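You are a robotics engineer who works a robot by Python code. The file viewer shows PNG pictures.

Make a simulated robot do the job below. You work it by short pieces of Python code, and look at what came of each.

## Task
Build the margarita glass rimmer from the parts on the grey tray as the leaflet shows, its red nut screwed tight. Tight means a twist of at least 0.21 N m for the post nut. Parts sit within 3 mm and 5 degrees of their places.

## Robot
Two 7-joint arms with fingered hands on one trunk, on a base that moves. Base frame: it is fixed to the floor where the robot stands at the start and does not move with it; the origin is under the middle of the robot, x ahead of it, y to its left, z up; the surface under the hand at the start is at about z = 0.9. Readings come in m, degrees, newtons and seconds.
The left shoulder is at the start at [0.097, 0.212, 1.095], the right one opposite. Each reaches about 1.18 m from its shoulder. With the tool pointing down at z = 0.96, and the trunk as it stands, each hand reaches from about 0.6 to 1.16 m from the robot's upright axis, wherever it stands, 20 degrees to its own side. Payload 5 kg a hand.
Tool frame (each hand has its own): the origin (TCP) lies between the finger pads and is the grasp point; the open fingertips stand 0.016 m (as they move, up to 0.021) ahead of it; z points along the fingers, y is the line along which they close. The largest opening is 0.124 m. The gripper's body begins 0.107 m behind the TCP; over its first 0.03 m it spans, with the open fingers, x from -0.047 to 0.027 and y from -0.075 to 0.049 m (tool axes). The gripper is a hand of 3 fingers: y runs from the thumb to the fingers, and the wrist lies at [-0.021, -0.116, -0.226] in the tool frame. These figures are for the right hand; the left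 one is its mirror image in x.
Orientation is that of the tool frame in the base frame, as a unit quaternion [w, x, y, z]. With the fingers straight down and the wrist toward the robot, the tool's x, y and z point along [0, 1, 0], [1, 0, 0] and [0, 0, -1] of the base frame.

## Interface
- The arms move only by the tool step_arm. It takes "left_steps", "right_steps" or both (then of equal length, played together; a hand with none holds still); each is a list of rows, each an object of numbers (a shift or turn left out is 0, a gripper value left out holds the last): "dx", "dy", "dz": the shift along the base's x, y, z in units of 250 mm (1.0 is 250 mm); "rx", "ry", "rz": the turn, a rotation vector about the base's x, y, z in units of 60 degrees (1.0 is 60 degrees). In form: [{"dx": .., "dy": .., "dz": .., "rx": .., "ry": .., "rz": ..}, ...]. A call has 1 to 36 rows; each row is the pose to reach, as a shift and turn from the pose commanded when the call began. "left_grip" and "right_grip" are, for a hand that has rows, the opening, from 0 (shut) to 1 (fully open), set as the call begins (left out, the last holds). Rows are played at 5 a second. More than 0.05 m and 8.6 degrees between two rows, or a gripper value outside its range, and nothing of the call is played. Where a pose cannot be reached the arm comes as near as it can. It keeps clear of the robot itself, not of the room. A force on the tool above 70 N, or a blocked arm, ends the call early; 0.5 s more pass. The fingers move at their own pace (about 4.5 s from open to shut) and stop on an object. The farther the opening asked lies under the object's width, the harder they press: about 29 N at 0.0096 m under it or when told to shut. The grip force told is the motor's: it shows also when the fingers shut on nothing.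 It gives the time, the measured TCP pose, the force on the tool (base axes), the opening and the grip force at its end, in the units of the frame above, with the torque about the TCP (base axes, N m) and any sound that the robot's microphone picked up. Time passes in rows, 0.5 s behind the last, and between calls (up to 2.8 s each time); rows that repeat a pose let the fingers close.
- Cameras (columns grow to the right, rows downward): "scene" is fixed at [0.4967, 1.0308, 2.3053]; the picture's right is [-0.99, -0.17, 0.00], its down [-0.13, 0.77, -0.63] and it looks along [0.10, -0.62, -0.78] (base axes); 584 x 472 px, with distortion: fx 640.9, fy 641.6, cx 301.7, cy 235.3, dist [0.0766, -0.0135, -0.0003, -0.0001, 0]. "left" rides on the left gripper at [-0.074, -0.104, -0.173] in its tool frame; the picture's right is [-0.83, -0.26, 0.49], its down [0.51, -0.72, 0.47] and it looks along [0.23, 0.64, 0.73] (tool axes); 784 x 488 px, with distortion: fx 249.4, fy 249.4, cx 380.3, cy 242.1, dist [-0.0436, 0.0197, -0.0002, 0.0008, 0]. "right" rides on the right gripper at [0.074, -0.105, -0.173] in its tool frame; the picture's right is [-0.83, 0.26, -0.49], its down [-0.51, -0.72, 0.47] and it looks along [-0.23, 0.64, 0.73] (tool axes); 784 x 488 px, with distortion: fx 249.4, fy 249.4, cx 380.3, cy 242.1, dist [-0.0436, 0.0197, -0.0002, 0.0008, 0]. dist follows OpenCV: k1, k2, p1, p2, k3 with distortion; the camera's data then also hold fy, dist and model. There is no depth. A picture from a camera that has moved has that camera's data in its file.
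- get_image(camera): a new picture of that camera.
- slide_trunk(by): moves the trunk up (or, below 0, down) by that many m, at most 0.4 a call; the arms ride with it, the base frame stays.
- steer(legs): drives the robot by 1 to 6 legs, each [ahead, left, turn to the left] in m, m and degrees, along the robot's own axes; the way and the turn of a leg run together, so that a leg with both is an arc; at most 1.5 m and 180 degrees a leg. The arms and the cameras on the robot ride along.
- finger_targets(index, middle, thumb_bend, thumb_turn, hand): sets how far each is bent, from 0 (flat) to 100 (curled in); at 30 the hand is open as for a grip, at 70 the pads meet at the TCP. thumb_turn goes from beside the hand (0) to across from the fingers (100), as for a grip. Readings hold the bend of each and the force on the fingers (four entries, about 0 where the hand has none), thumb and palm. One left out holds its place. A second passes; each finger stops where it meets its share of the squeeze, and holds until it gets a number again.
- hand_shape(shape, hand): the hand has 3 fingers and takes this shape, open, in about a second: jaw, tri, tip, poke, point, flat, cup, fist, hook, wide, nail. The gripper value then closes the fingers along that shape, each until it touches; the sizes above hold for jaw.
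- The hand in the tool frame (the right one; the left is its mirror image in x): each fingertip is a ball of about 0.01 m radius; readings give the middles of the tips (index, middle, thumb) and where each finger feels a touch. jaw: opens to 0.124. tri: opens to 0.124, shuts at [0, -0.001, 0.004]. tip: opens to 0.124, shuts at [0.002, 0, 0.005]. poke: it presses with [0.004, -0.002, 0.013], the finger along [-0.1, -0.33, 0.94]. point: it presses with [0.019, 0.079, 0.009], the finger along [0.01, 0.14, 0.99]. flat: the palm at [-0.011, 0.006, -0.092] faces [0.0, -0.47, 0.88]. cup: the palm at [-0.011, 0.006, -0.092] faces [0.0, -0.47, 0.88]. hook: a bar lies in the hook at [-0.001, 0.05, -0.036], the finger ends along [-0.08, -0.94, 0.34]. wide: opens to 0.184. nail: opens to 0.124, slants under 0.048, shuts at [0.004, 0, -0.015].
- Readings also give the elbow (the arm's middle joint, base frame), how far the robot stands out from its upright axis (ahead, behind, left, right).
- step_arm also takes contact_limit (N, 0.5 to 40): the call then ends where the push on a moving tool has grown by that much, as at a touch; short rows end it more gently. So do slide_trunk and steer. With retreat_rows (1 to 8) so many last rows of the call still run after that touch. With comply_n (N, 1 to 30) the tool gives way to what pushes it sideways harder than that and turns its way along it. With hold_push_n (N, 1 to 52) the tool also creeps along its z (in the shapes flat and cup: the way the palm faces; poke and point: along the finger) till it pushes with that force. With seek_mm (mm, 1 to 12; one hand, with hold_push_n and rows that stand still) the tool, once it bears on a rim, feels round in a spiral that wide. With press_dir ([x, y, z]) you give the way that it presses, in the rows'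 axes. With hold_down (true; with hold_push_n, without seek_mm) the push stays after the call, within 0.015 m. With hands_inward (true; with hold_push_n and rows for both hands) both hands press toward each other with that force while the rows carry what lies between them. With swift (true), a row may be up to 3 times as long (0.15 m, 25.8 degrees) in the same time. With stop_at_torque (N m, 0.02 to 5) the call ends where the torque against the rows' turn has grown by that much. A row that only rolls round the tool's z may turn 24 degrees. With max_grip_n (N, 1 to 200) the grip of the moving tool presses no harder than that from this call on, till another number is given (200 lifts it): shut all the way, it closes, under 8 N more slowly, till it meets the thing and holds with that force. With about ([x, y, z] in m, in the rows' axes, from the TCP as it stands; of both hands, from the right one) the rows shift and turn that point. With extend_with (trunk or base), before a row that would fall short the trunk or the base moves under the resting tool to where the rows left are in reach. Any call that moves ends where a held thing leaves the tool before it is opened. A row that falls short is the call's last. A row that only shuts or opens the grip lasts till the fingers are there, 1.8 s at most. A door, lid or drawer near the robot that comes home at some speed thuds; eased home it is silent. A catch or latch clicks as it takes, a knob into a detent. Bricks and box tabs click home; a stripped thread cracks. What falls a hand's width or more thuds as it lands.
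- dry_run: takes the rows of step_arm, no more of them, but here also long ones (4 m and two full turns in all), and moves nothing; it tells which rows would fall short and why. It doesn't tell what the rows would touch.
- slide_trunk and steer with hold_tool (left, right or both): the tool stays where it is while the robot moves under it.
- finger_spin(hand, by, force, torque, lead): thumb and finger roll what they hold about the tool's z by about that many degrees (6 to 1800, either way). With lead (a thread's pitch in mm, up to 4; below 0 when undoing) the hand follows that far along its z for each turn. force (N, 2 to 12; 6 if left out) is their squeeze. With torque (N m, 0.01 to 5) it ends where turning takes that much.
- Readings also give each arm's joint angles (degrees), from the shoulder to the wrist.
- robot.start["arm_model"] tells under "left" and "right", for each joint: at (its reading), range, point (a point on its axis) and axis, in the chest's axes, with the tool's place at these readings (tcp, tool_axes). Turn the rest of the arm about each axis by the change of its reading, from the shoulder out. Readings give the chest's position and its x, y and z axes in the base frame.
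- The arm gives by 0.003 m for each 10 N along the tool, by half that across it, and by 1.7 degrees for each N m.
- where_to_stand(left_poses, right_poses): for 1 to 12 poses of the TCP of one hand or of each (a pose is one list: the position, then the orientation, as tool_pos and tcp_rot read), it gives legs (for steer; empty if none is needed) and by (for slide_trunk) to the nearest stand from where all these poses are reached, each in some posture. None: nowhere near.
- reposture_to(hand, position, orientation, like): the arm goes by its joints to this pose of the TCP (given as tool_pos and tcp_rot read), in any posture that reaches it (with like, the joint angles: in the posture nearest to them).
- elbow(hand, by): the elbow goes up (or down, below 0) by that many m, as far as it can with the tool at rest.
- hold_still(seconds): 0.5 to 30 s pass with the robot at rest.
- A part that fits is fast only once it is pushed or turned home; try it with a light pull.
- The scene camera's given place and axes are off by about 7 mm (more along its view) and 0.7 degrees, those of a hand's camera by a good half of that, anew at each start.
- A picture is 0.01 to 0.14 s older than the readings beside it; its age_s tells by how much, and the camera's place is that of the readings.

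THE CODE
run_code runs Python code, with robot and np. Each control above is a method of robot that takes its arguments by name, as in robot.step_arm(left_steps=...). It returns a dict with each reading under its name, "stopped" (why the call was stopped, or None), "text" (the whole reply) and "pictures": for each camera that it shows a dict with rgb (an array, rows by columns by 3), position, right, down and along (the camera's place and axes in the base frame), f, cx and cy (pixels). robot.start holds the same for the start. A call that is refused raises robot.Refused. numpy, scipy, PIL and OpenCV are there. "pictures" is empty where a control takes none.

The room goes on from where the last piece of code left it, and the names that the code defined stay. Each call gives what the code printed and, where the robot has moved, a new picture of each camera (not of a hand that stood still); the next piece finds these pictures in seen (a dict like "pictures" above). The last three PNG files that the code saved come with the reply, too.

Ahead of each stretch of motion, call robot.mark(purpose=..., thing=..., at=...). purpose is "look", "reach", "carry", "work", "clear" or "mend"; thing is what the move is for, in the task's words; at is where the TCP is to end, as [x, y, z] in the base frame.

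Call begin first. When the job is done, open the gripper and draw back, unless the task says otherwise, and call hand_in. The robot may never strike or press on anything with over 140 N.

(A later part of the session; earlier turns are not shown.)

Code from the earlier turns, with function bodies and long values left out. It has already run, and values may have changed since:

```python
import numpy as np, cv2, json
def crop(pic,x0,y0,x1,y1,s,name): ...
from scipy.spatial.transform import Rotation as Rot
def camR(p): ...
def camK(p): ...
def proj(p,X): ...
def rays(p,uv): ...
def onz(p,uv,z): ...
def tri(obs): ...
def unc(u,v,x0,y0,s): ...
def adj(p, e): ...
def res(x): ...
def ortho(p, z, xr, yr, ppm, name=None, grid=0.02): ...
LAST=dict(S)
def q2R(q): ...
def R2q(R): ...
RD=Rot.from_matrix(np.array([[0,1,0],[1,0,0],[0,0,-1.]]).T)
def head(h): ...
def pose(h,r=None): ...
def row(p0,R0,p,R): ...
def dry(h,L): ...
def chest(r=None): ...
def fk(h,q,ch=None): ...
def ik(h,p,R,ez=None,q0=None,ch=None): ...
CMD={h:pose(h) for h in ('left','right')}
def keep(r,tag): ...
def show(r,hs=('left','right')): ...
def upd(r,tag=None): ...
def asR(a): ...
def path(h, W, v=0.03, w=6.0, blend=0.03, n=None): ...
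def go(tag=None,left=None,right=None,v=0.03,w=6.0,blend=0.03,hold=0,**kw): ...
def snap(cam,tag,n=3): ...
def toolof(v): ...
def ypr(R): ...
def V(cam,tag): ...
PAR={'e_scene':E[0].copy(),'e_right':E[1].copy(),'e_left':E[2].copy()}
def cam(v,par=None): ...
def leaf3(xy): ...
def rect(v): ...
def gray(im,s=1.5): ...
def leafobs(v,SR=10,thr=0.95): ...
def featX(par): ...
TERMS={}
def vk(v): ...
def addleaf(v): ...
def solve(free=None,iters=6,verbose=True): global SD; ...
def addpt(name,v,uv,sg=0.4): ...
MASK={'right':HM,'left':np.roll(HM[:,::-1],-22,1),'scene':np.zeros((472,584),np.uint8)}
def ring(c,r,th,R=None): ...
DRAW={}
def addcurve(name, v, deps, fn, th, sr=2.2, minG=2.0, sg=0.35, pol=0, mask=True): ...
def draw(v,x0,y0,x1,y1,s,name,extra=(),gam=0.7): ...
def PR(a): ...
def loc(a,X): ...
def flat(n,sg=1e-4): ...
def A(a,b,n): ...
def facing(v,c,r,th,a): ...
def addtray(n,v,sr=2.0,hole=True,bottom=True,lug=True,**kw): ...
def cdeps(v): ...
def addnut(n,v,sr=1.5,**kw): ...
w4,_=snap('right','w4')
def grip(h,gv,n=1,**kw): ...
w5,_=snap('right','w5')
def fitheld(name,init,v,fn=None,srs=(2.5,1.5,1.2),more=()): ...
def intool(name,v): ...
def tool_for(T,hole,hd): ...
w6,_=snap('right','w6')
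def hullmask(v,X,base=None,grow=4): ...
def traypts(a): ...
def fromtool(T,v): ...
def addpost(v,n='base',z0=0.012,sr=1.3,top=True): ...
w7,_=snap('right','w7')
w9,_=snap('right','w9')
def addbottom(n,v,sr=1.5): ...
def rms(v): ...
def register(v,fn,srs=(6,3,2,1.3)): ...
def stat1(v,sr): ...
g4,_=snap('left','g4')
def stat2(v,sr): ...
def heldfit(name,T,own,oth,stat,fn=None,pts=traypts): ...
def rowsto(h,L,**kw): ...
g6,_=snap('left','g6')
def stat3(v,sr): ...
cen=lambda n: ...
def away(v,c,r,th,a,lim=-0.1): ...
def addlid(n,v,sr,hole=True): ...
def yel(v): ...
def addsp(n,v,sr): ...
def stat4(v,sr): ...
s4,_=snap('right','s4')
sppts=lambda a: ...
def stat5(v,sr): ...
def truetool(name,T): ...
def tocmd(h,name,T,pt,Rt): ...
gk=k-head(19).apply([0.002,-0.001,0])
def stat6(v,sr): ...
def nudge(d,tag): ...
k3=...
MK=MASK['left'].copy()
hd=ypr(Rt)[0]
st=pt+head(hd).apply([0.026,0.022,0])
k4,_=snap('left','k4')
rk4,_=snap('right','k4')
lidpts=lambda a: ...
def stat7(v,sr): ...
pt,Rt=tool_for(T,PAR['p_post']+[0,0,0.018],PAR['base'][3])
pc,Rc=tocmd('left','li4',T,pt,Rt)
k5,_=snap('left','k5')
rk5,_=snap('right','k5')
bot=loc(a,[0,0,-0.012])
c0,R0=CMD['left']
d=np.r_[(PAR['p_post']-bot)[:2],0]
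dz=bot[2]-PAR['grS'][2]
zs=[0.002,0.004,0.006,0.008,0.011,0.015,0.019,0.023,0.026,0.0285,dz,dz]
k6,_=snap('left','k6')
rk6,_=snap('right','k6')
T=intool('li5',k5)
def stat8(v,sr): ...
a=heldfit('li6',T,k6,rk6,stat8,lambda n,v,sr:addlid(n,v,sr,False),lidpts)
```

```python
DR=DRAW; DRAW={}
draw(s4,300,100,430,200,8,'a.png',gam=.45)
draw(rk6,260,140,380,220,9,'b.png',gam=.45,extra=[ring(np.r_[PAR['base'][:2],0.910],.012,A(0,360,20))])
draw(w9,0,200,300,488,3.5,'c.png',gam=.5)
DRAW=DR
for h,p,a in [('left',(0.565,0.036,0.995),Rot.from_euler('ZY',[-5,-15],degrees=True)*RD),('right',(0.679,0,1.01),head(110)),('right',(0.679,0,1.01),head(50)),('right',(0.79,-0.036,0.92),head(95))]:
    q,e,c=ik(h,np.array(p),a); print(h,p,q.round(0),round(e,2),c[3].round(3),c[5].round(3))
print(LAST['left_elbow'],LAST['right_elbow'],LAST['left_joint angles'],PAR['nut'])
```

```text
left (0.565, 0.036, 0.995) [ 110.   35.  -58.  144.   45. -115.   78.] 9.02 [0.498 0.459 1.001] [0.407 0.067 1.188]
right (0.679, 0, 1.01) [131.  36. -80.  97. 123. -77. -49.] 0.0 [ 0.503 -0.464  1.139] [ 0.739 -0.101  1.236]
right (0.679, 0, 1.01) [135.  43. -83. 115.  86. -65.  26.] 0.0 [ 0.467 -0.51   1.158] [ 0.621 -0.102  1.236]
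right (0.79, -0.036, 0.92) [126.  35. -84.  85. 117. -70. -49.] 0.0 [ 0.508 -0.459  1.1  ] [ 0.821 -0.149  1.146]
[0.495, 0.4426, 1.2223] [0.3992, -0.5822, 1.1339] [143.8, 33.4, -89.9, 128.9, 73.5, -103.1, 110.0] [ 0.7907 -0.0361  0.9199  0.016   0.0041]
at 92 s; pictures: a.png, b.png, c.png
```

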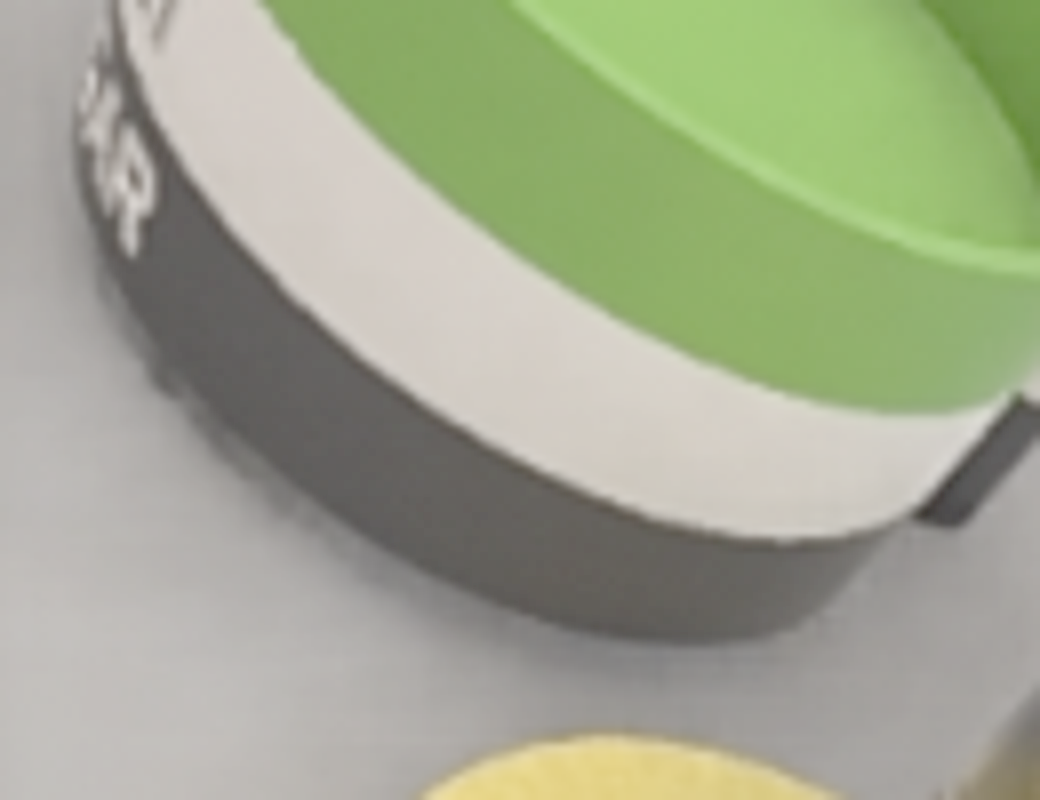

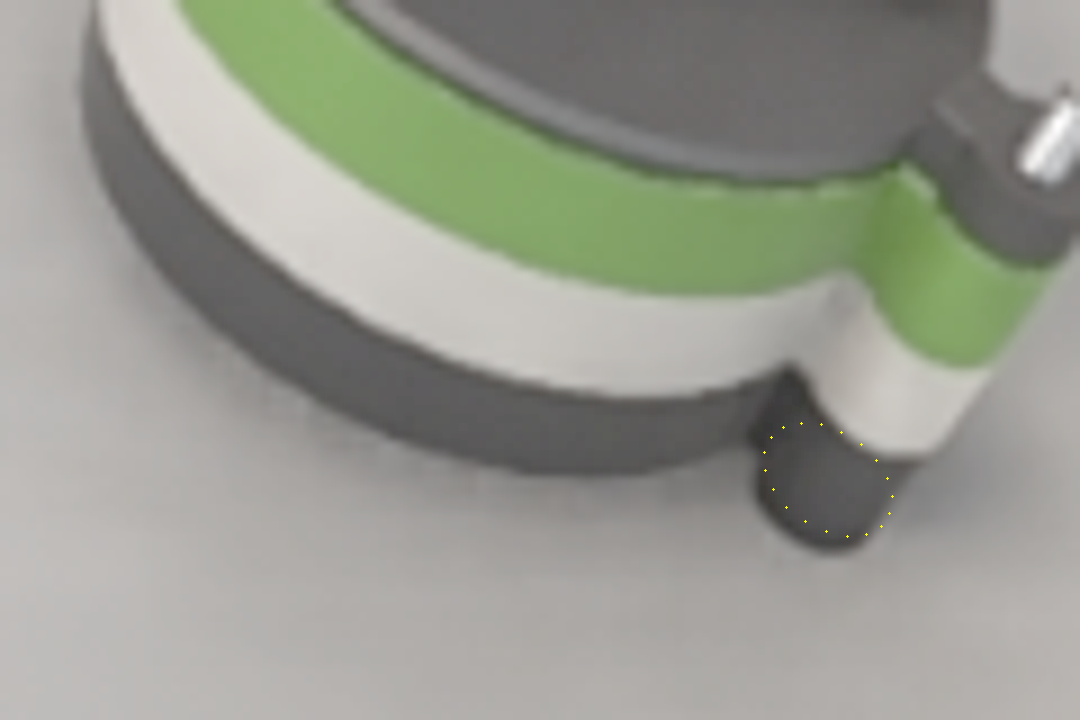

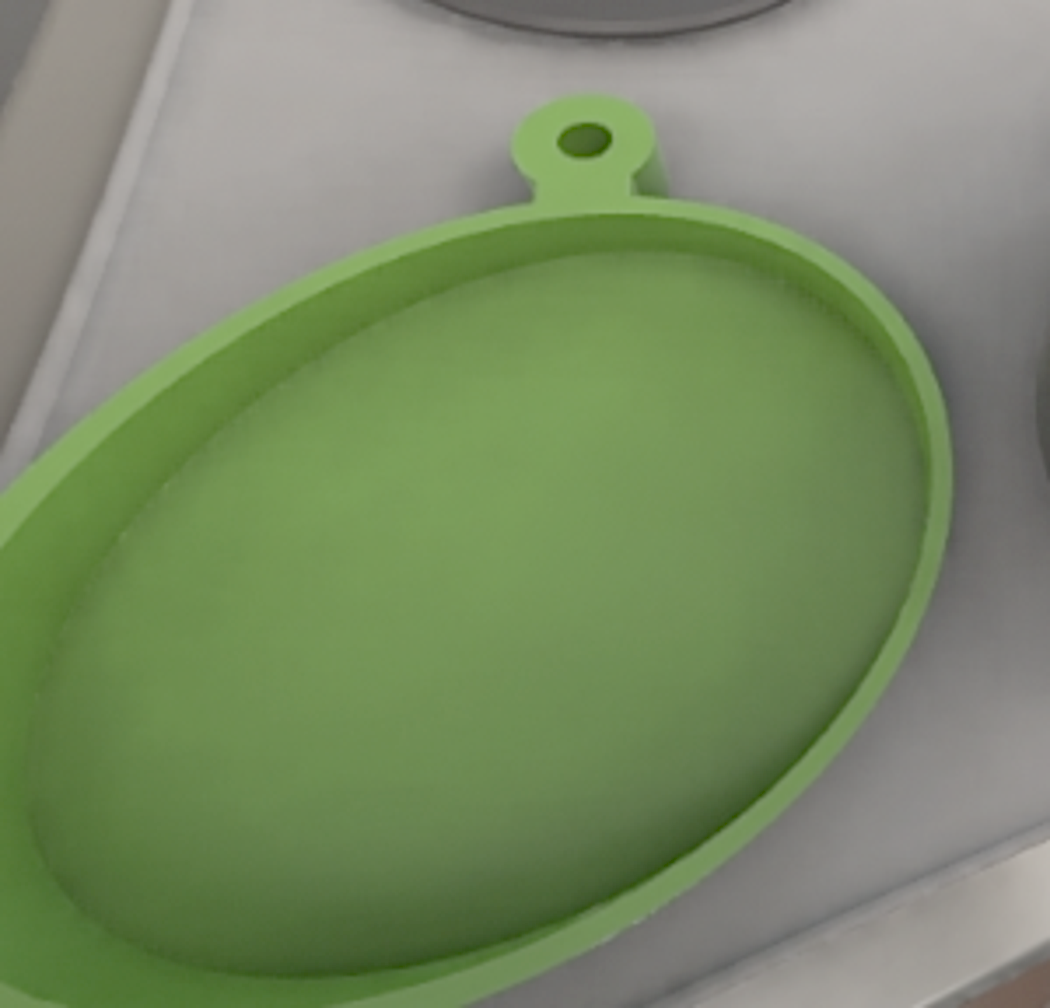

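```python
cL=cen('li6'); fp=cL+0.041*np.array([np.cos(np.radians(150)),np.sin(np.radians(150)),0])
hp=fp-head(-18).apply([0.004,0.033,0]); hp[2]=0.9795+0.015+0.004; print(fp,hp)
q,e,c=ik('left',hp,head(-18)); print(q.round(0),e,c[3])
dry('left',[(hp+[0,0,0.02],-18),(hp-[0,0,0.008],-18)])
```

```text
[0.5687 0.0429 0.9879] [0.536  0.0493 0.9985]
[142.  49. -84. 141.  74. -84.  77.] 0.00012982637753983708 [0.4263 0.5473 1.1911]
every row is in reach
left fingertips at the last pose, as now bent (base frame): [[0.552, 0.036, 0.985], [0.558, 0.059, 0.985], [0.513, 0.056, 0.987]]
at 92 s; pictures: scene
```

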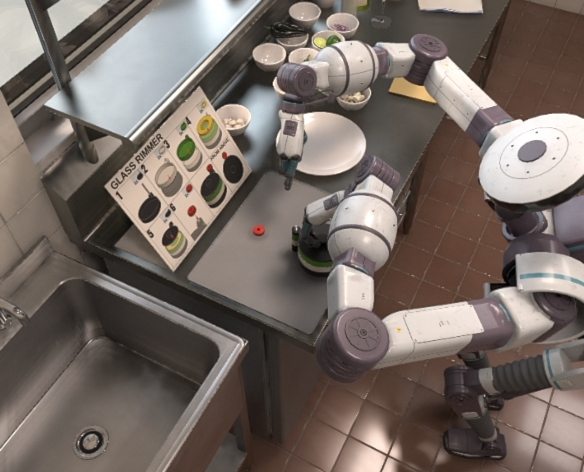

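```python
hp=hp+[-0.002,0.004,0]
robot.mark(purpose='clear',thing='lid',at=(hp+[0,0,0.02]).tolist())
r=grip('left',0.28)
c0,R0=CMD['left']
robot.mark(purpose='reach',thing='lid',at=hp.tolist())
r=go(left=[(c0+[0,0,0.03],18),(hp+[0,0,0.029],-18),(hp,-18)],v=0.02,w=7,blend=0.012)
robot.mark(purpose='work',thing='lid',at=(hp-[0,0,0.005]).tolist())
r=upd(robot.step_arm(left_steps=[dict(dx=0.)]*7,hold_push_n=12,hold_down=True)); show(r,['left'])
h1,_=snap('left','h1'); rh1,_=snap('right','h1'); print(toolof(h1)[0])
draw(h1,300,130,500,370,4.5,'a.png',gam=.5); draw(rh1,230,20,420,210,5,'b.png',gam=.6,extra=[traypts(PAR['grS']),traypts(PAR['base'])])
```

```text
t 93.5 stopped None
left [0.6057 0.0206 0.9976] ypr [18.39 -0.42  0.59] F [0.0, 0.5, -0.6] T [-0.01, -0.01, -0.01] gap 0.051 g 0.0 ff [0.0, 0.0, 0.1, 0.0, 0.1, 0.0] tips [[-0.0091, 0.0345, 0.0043], [0.0163, 0.0351, 0.005], [0.0004, -0.0372, 0.0042]] [53.0, 54.0, 55.0, 100.0]
   left_mean force [0.03, -0.01, -0.05]
   right_mean force [-0.03, -0.1, 0.03]
   left joints allow a turn about the tool's z of [270.0, -80.0]
t 95.9 stopped None
left [0.533  0.0534 0.9982] ypr [-17.73   0.     0.  ] F [0.5, 0.0, 0.0] T [0.0, -0.01, -0.03] gap 0.051 g 0.1 ff [0.1, 0.0, 0.1, 0.0, 0.0, 0.0] tips [[-0.0091, 0.0345, 0.0043], [0.0163, 0.0351, 0.005], [0.0004, -0.0372, 0.0042]] [53.0, 53.0, 54.0, 100.0]
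   left joints allow a turn about the tool's z of [240.0, -100.0]
t 97.9 stopped None
left [0.5342 0.054  0.9967] ypr [-17.82  -1.01  -0.17] F [-1.0, -0.5, 11.4] T [-0.31, -0.36, -0.03] gap 0.052 g 0.1 ff [10.8, 0.7, 0.0, 0.0, 0.1, 0.0] tips [[-0.0081, 0.0356, 0.0057], [0.0165, 0.0372, 0.0049], [0.0004, -0.0372, 0.0042]] [54.0, 52.0, 53.0, 100.0]
   left_mean force [-0.04, 0.22, 10.18]
   left_still pressing with 12
   left_touch [[-0.0125, 0.0363, 0.016], [0.0106, 0.0349, 0.0156], None]
   right_mean force [-0.1, 0.01, -0.04]
   left joints allow a turn about the tool's z of [240.0, -100.0]
[0.5337 0.052  0.9951]
at 98 s; pictures: scene, left, a.png, b.png
```

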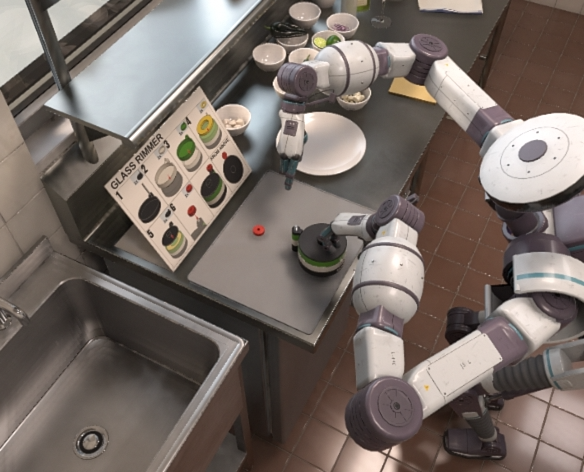

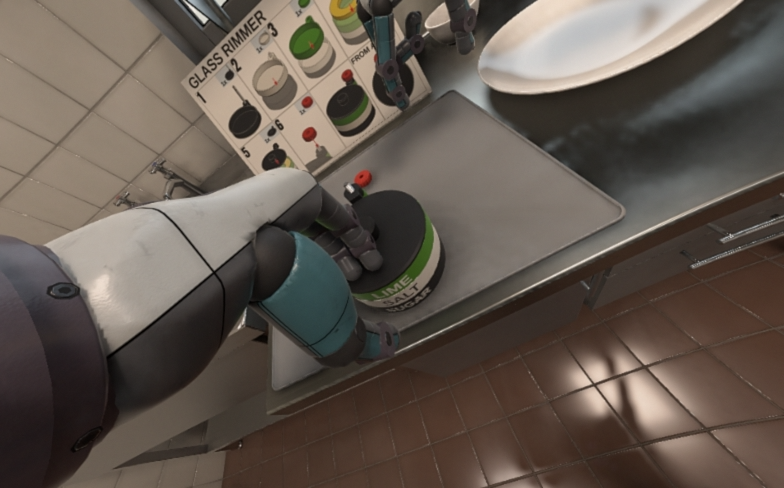

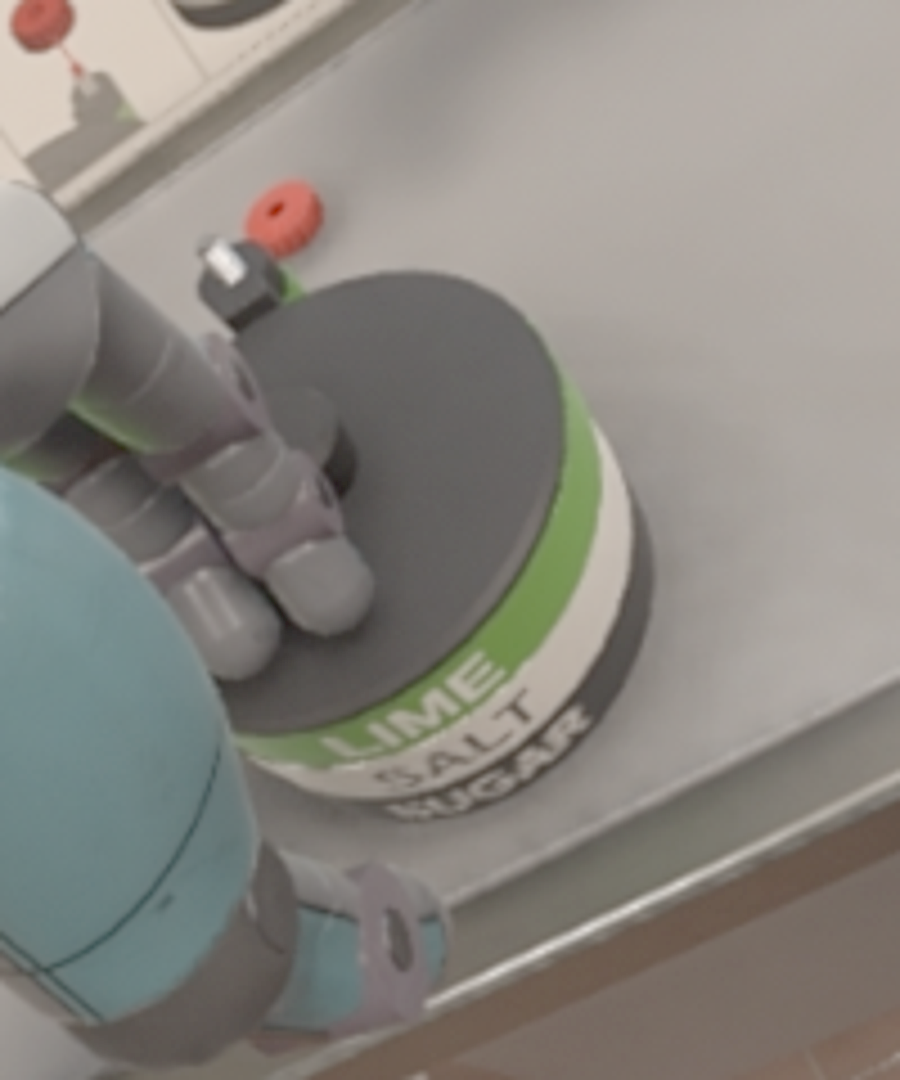

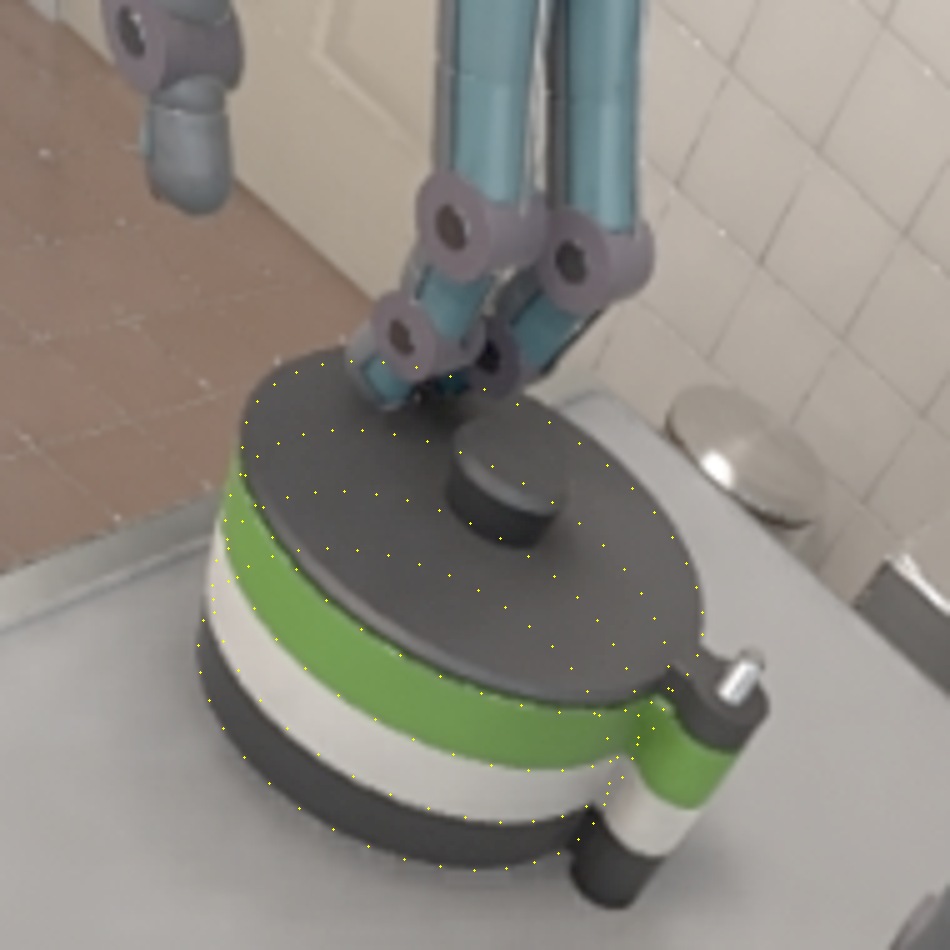

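```python
gn=PAR['nut'][:3]-head(88).apply([0.001,-0.001,0]); gn[2]=0.921
robot.mark(purpose='reach',thing='red nut',at=gn.tolist())
r=upd(robot.hand_shape(shape='tip',hand='right')); show(r,['right'])
r=go(right=[(gn+[-0.005,-0.012,0.055],88),(gn+[0,0,0.028],88)],v=0.018,right_grip=0.40,hold=1)
n1,_=snap('right','n1'); print(toolof(n1)[0])
draw(n1,300,200,480,380,5,'a.png',extra=[ring(PAR['nut'][:3],.016,A(0,360,40))])
```

```text
t 98.8 stopped None
right [ 0.7204 -0.19    1.0071] ypr [84.96  0.34 -0.13] F [-0.7, 0.2, -0.7] T [-0.01, 0.02, 0.01] gap 0.1113 g 0.1 ff [0.0, 0.1, 0.0, 0.0, 0.0, 0.1] tips [[0.0012, 0.0707, 0.003], [-0.0134, -0.0054, -0.0565], [-0.0002, -0.0724, 0.0016]] [31.0, 93.0, 33.0, 98.0]
   left_still pressing with 12
   left_touch [[-0.0132, 0.0368, 0.0159], [0.0114, 0.0332, 0.0157], None]
t 101.8 stopped None
right [ 0.7915 -0.0341  0.9517] ypr [87.71  0.57 -0.13] F [-0.4, 0.5, -0.6] T [0.02, -0.01, 0.01] gap 0.0497 g 0.0 ff [0.0, 0.1, 0.0, 0.1, 0.0, 0.0] tips [[0.0004, 0.0335, 0.0046], [-0.0133, -0.0041, -0.0567], [-0.0003, -0.0358, 0.004]] [53.0, 93.0, 54.0, 100.0]
   left_still pressing with 12
   left_touch [[-0.0128, 0.0373, 0.0163], [0.0097, 0.0332, 0.0157], None]
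   right joints allow a turn about the tool's z of [220.0, -130.0]
[ 0.7898 -0.0361  0.9483]
at 102 s; pictures: scene, right, a.png
```

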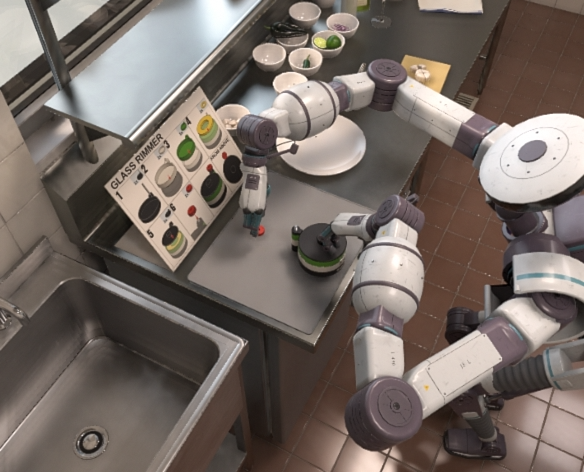

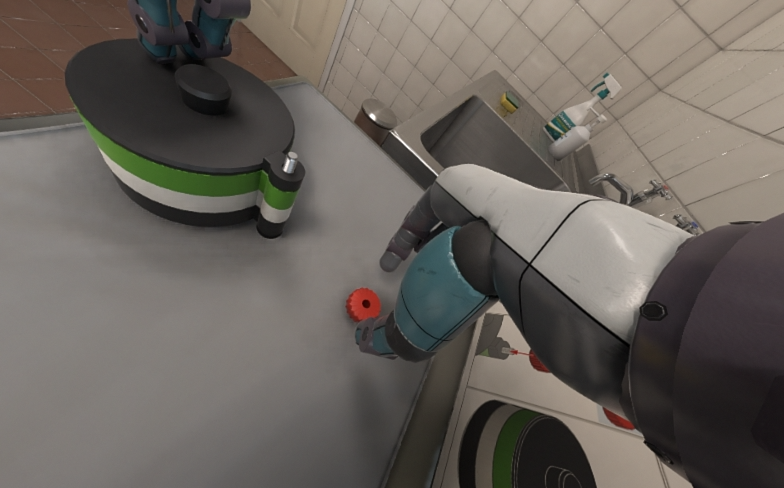

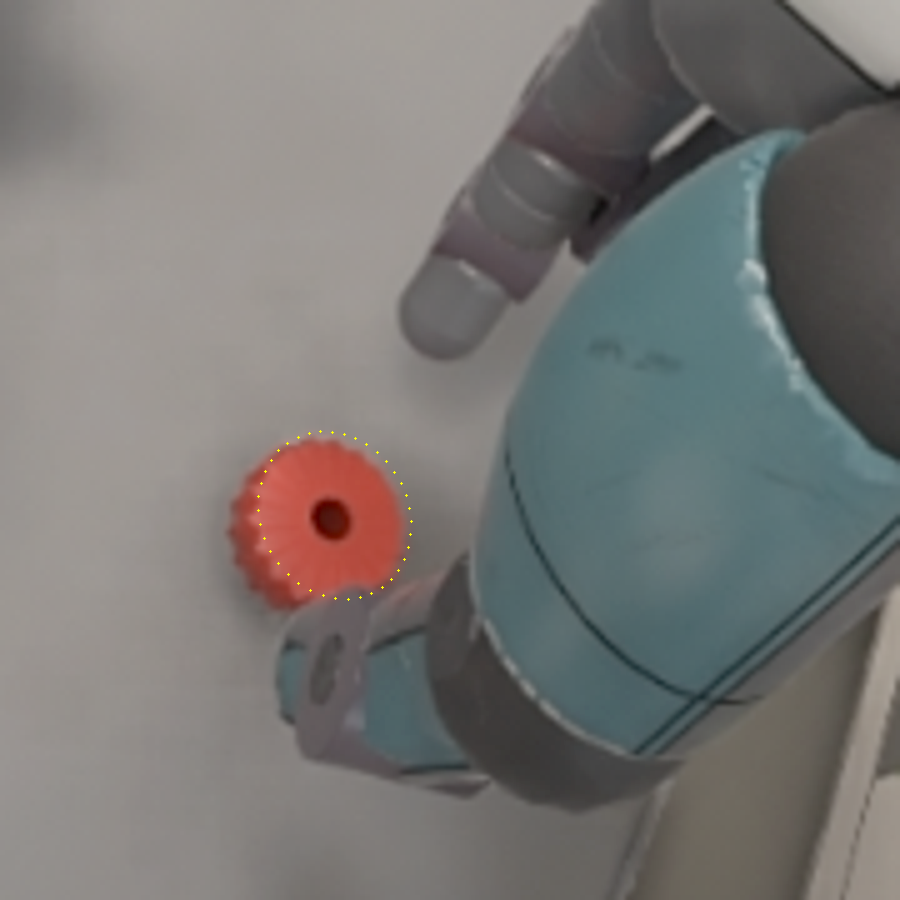

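```python
MP=np.zeros((488,784),np.uint8)
cv2.fillPoly(MP,[np.array([(784,215),(690,228),(600,190),(520,178),(470,160),(440,163),(408,205),(377,260),(380,274),(398,274),(396,305),(386,315),(360,316),(352,330),(354,355),(420,366),(498,310),(530,368),(625,420),(660,488),(784,488)],np.int32)],1); MASK['right']=MP
PAR['liS']=np.r_[PAR['li6'][:4],0,0]; flat('liS',2e-3)
def stat9(v,sr):
    addlid('liS',v,sr,False); addbottom('grS',v,sr); addbottom('whS',v,sr); addbottom('base2',v,sr)
for v in (n1,h1,rh1): register(v,lambda v,sr:(stat9(v,sr),addnut('nut',v,min(sr,2)) if v is not rh1 else 0),(3,2,1.3))
# full nut model
PAR['nt']=np.r_[PAR['nut'][:3],0,0,0]; TERMS['pr_nt']=(['nt','nut'],lambda par:(par['nt']-np.r_[par['nut'][:3],0,0,0])/1e-4); PAR['nd']=np.array([0.0158,-0.001,-0.011,0.0041])
def addnt(n,v,sr):
    D=[n,'nd']; d=PAR['nd']; a=PAR[n]; TERMS['pr_y'+n]=([n],lambda par,y=a[3]:(par[n][3:4]-y)/1e-3)
    addcurve(n+'T',v,D,lambda par,th:loc(par[n],ring((0,0,par['nd'][1]),par['nd'][0],th)),away(v,(0,0,d[1]),d[0],A(0,354,60),a,-.05),sr,minG=6)
    addcurve(n+'B',v,D,lambda par,th:loc(par[n],ring((0,0,par['nd'][2]),par['nd'][0],th)),facing(v,(0,0,d[2]),d[0],A(0,354,60),a),sr,minG=6)
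    addcurve(n+'H',v,D,lambda par,th:loc(par[n],ring((0,0,0),par['nd'][3],th)),A(0,340,18),min(sr,2),minG=6)
for sr in (2,1.3):
    for v in (n1,w4,w5,w6,w7,w9,k4,k5,g4,g6): addnt('nt',v,sr)
    solve(['nd'],verbose=False)
solve(verbose=False); print(PAR['nd'],PAR['nt'],PAR['liS'],PAR['p_post'],[cen(n) for n in ('base','base2','whS','grS','liS')])
def tooltrue(v):
    c=cam(v); c0=adj(v,PAR['e_'+v['cam']]); p,R=toolof(v); Rn=Rot.from_matrix(camR(c).T@camR(c0))
    return c['position']+Rn.apply(p-c0['position']),Rn*R
p,R=tooltrue(n1); print(p,ypr(R),CMD['right'][0])
gn=PAR['nut'][:3]-head(88).apply([0.0003,-0.001,0])+0.7*(CMD['right'][0]-p); gn[2]=PAR['nut'][2]+0.0003
r=go(right=[(gn,88)],v=0.01,hold=1)
n2,_=snap('right','n2'); register(n2,stat9,(3,2,1.3)); print(tooltrue(n2)[0])
a=fitheld('nt2',PAR['nt'],n2,addnt); print(intool('nt2',n2)[0])
draw(n2,300,200,480,380,5,'a.png')
```

```text
rightn1 3 leaf points
{'pr_n_rightn1': 2.2, 'leaf_rightn1': 1.6, 'liSO_rightn1': 1.4, 'liSB_rightn1': 0.8, 'liSL_rightn1': 1.1, 'liSK_rightn1': 0.7, 'liSF_rightn1': 1.4, 'grSB_rightn1': 0.9, 'whSB_rightn1': 0.5, 'base2B_rightn1': 0.5, 'nutH_rightn1': 1.0}
[ 0.0003 -0.0014 -0.      0.0006  0.0025  0.0028]
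lefth1 31 leaf points
{'pr_n_lefth1': 1.2, 'leaf_lefth1': 0.4, 'liSO_lefth1': 0.4, 'liSB_lefth1': 0.3, 'grSB_lefth1': 0.8, 'whSB_lefth1': 0.3, 'base2B_lefth1': 0.4, 'nutH_lefth1': 0.5}
[ 0.0001  0.0002 -0.0006  0.0031 -0.0006  0.0007]
righth1 4 leaf points
{'pr_n_righth1': 2.4, 'leaf_righth1': 0.4, 'liSO_righth1': 0.8, 'liSB_righth1': 0.5, 'liSL_righth1': 0.8, 'liSK_righth1': 0.7, 'liSF_righth1': 1.1, 'grSB_righth1': 0.4, 'whSB_righth1': 0.6, 'base2B_righth1': 0.3}
[-0.     -0.0002  0.0017 -0.0002 -0.0001  0.0012]
[ 0.0159 -0.0012 -0.011   0.0041] [ 0.7907 -0.0362  0.9201  0.     -0.     -0.    ] [ 0.6789 -0.0006  0.9879 -0.2971  0.002   0.0006] [ 0.679  -0.001   0.9999] [array([0.6047, 0.0225, 0.9319]), array([0.6048, 0.0228, 0.9319]), array([0.6043, 0.0224, 0.9538]), array([0.6047, 0.0218, 0.9759]), array([0.6043, 0.0223, 0.988 ])]
[ 0.7899 -0.0352  0.9496] [87.64  0.34  0.  ] [ 0.7917 -0.0351  0.949 ]
t 103.2 stopped None
right [ 0.7935 -0.0354  0.9223] ypr [87.71  0.57 -0.13] F [-0.2, 0.1, -0.6] T [0.0, 0.0, 0.02] gap 0.0497 g 0.1 ff [0.0, 0.0, 0.0, 0.0, 0.0, 0.1] tips [[0.0004, 0.0335, 0.0046], [-0.0133, -0.0041, -0.0567], [-0.0003, -0.0358, 0.004]] [53.0, 93.0, 54.0, 100.0]
   left_still pressing with 12
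   left_touch [[-0.0127, 0.0372, 0.0157], [0.0142, 0.0331, 0.0159], None]
   right joints allow a turn about the tool's z of [220.0, -130.0]
rightn2 1 leaf points
{'pr_n_rightn2': 1.6, 'leaf_rightn2': 0.9, 'liSO_rightn2': 0.6, 'liSB_rightn2': 0.5, 'liSL_rightn2': 0.7, 'liSK_rightn2': 0.4, 'liSF_rightn2': 1.8, 'grSB_rightn2': 0.4, 'whSB_rightn2': 0.5, 'base2B_rightn2': 0.6}
[-0.0005 -0.0006  0.0007 -0.0012  0.0022  0.0014]
[ 0.7912 -0.0351  0.9211]
nt2 [ 0.7901 -0.0365  0.9209] [-0.    0.96 -0.72] sd [0.0003 0.0003 0.0006 0.001  0.0152 0.0156] hole in tool [ 0.0011 -0.0008  0.0006]
{'pr_ynt2': 0.0, 'nt2T_rightn2': 0.6, 'nt2B_rightn2': 1.1, 'nt2H_rightn2': 0.4}
[ 0.001  -0.0014  0.0003]
at 103 s; pictures: scene, right, a.png
```

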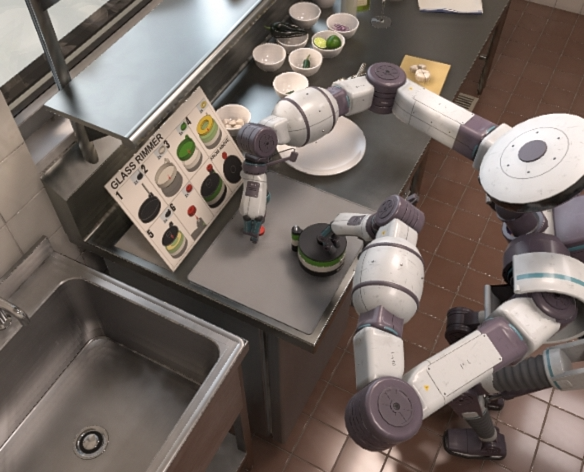

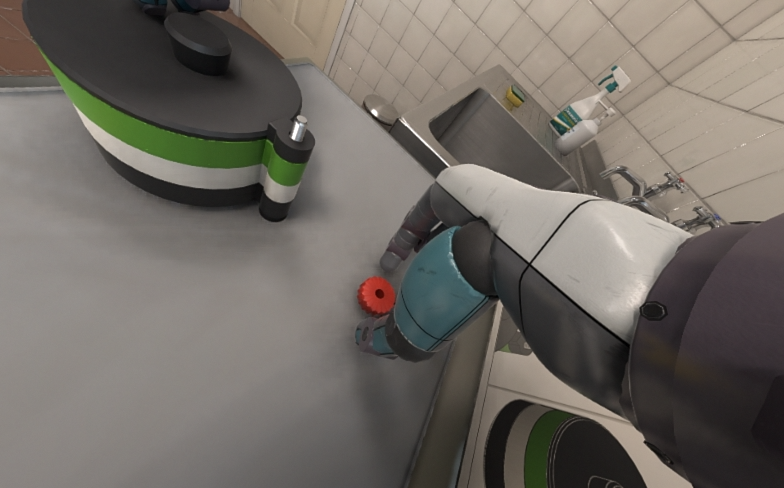

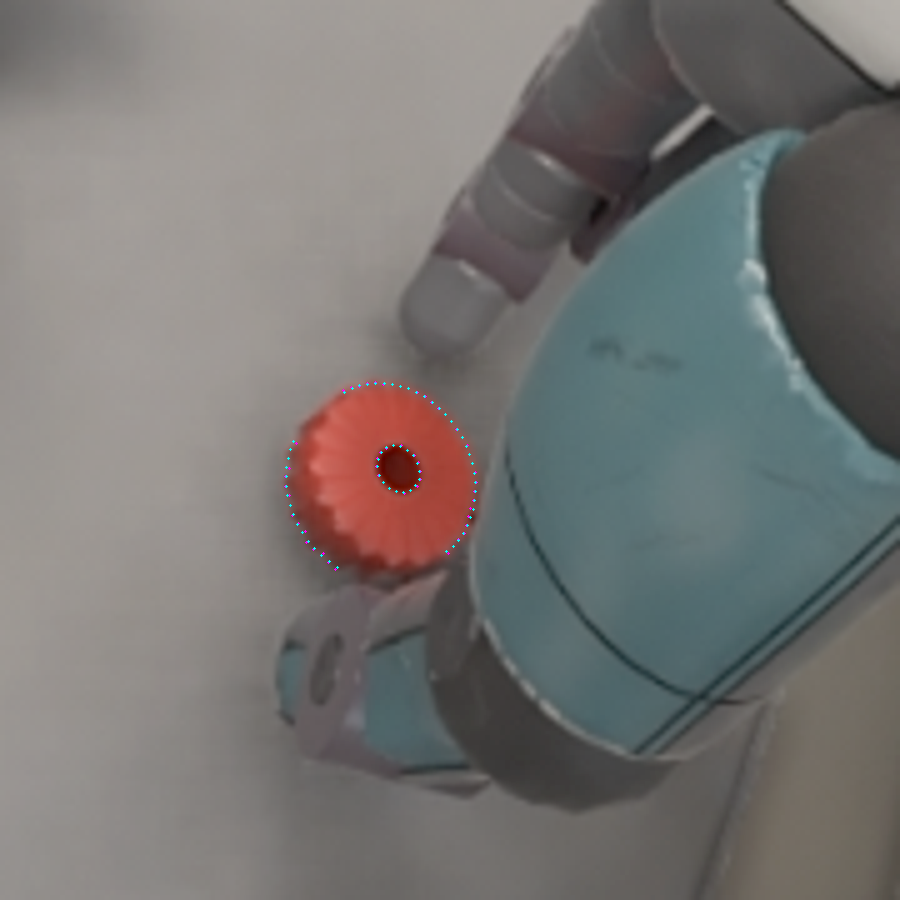

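```python
c0,R0=CMD['right']
r=rowsto('right',[(c0+[-0.0005,0,-0.001],R0)]*5,right_grip=0.0,max_grip_n=10)
n3,_=snap('right','n3')
MP2=MP.copy(); cv2.fillPoly(MP2,[np.array([(374,262),(376,278),(394,281),(398,270)],np.int32),np.array([(356,310),(392,306),(392,330),(356,330)],np.int32)],1); MASK['right']=MP2
register(n3,stat9,(3,2,1.3)); a=fitheld('nt3',PAR['nt'],n3,addnt); T=intool('nt3',n3); print(T[0])
draw(n3,330,240,430,340,9,'a.png')
```

```text
t 104.8 stopped None
right [ 0.792  -0.0351  0.9207] ypr [87.71  0.57 -0.24] F [0.1, -1.1, 0.7] T [-0.01, 0.0, -0.01] gap 0.0253 g 10.3 ff [7.6, 0.0, 0.1, 0.0, 7.6, 0.0] tips [[0.0024, 0.022, 0.0047], [-0.0132, -0.0041, -0.0597], [0.0003, -0.0234, 0.0044]] [61.0, 95.0, 62.0, 100.0]
   left_mean force [-0.07, 0.11, 11.22]
   left_still pressing with 12
   left_touch [[-0.0139, 0.0371, 0.0154], [0.0141, 0.0335, 0.0157], None]
   right_mean force [-0.08, 0.28, 0.33]
   right_touch [[0.0008, 0.0149, 0.0051], None, [0.0008, -0.0149, 0.0041]]
   right joints allow a turn about the tool's z of [220.0, -130.0]
code10:18: RuntimeWarning: overflow encountered in cast
  uv=proj(c,W).astype(np.float32); uv[(W-c['position'])@c['along']<0.03]=-100
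rightn3 1 leaf points
{'pr_n_rightn3': 1.7, 'leaf_rightn3': 3.5, 'liSO_rightn3': 0.9, 'liSB_rightn3': 0.7, 'liSL_rightn3': 0.8, 'liSK_rightn3': 0.8, 'liSF_rightn3': 1.7, 'grSB_rightn3': 0.4, 'whSB_rightn3': 0.5, 'base2B_rightn3': 0.9}
[-0.0005 -0.001  -0.0004 -0.0003 -0.0002  0.0023]
nt3 [ 0.7906 -0.0344  0.9197] [-0.    1.03  1.34] sd [0.0003 0.0005 0.0008 0.001  0.0206 0.0189] hole in tool [ 0.0009  0.001  -0.0009]
{'pr_ynt3': 0.0, 'nt3T_rightn3': 1.1, 'nt3B_rightn3': 1.0, 'nt3H_rightn3': 0.4}
[-0.0002  0.0007 -0.0005]
at 105 s; pictures: scene, right, a.png
```

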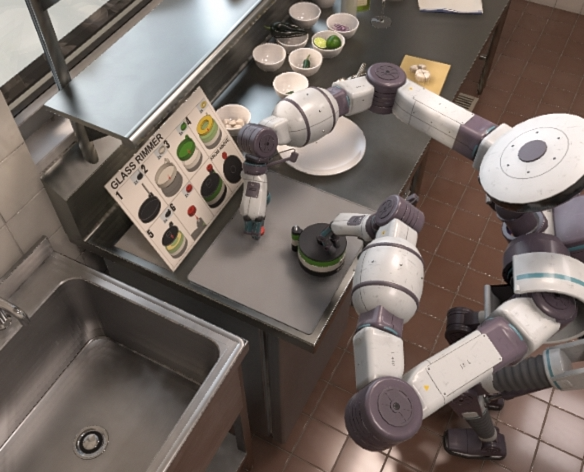

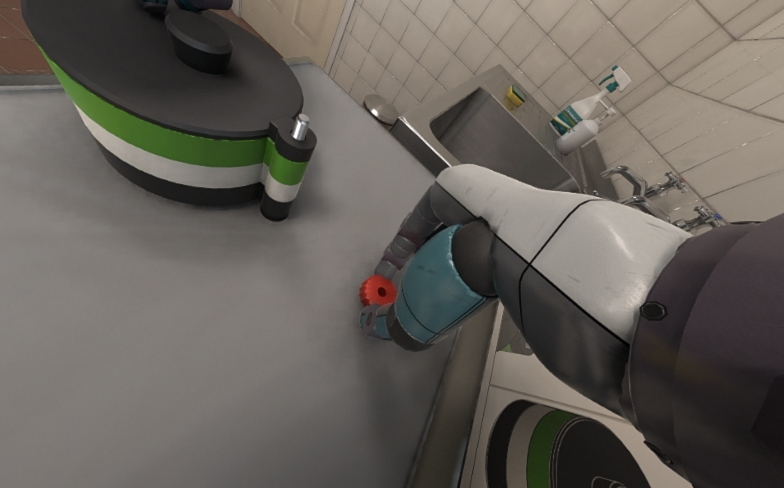

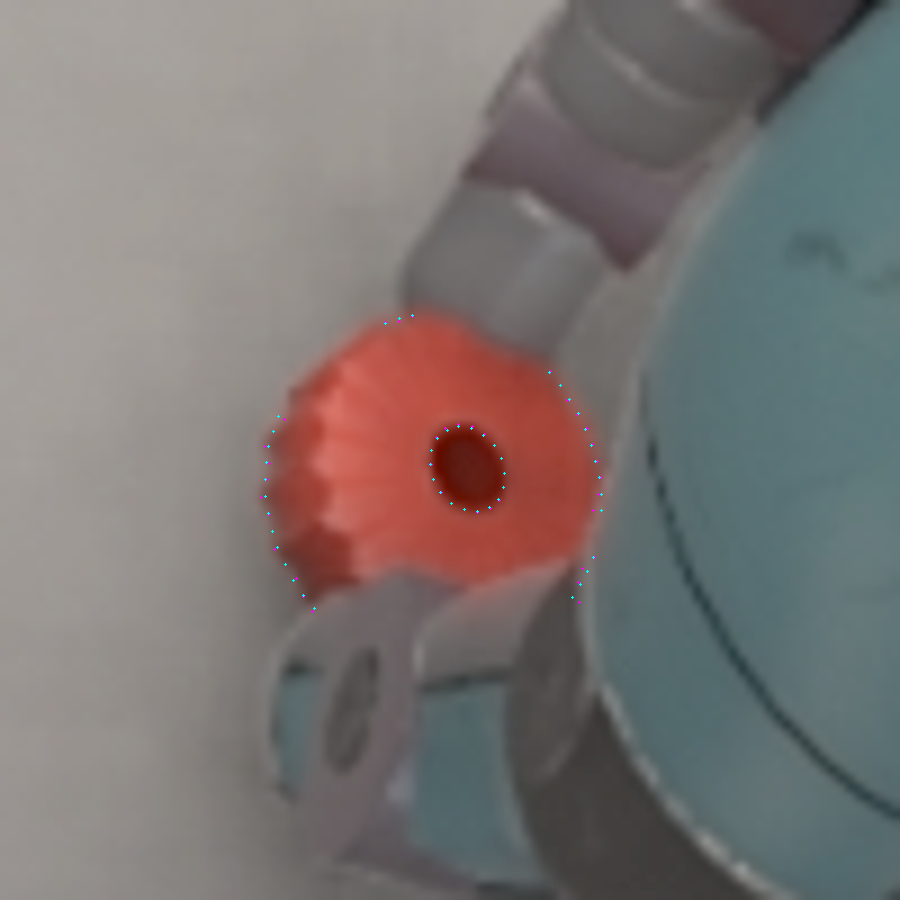

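```python
for k in ('leaf_rightn1','leaf_rightn2','leaf_rightn3'): TERMS.pop(k,None)
pt=PAR['p_post']+[0,0,0.021]-head(88).apply(T[0]); print(pt)
robot.mark(purpose='carry',thing='red nut',at=(pt-[0,0,0.006]).tolist())
c0,R0=CMD['right']
r=go(right=[(np.r_[c0[:2]+[-0.005,0],1.032],88),(pt+[0.02,-0.005,0.008],88),(pt,88)],v=0.022,blend=0.05,hold=1)
n4,_=snap('right','n4'); ln4,_=snap('left','n4'); print(toolof(n4)[0])
draw(n4,230,200,430,400,5,'a.png',gam=.5); draw(ln4,300,110,460,270,6,'b.png',gam=.6)
```

```text
[ 0.6788 -0.0017  1.0204]
t 108.5 stopped None
right [ 0.6789 -0.0011  1.0219] ypr [88.17  0.34 -0.23] F [-0.4, -0.7, 0.3] T [0.01, 0.02, 0.0] gap 0.0251 g 10.1 ff [9.4, 0.1, 0.0, 0.0, 9.6, 0.0] tips [[0.0024, 0.022, 0.0047], [-0.0135, -0.0035, -0.071], [0.001, -0.0231, 0.0028]] [61.0, 100.0, 62.0, 100.0]
   left_still pressing with 12
   left_touch [[-0.014, 0.0374, 0.017], [0.0122, 0.0327, 0.0159], None]
   right_touch [[0.0015, 0.0147, 0.0054], None, [0.0017, -0.0153, 0.0043]]
   right joints allow a turn about the tool's z of [200.0, -150.0]
[ 0.6775 -0.0018  1.02  ]
at 108 s; pictures: scene, right, a.png, b.png
```

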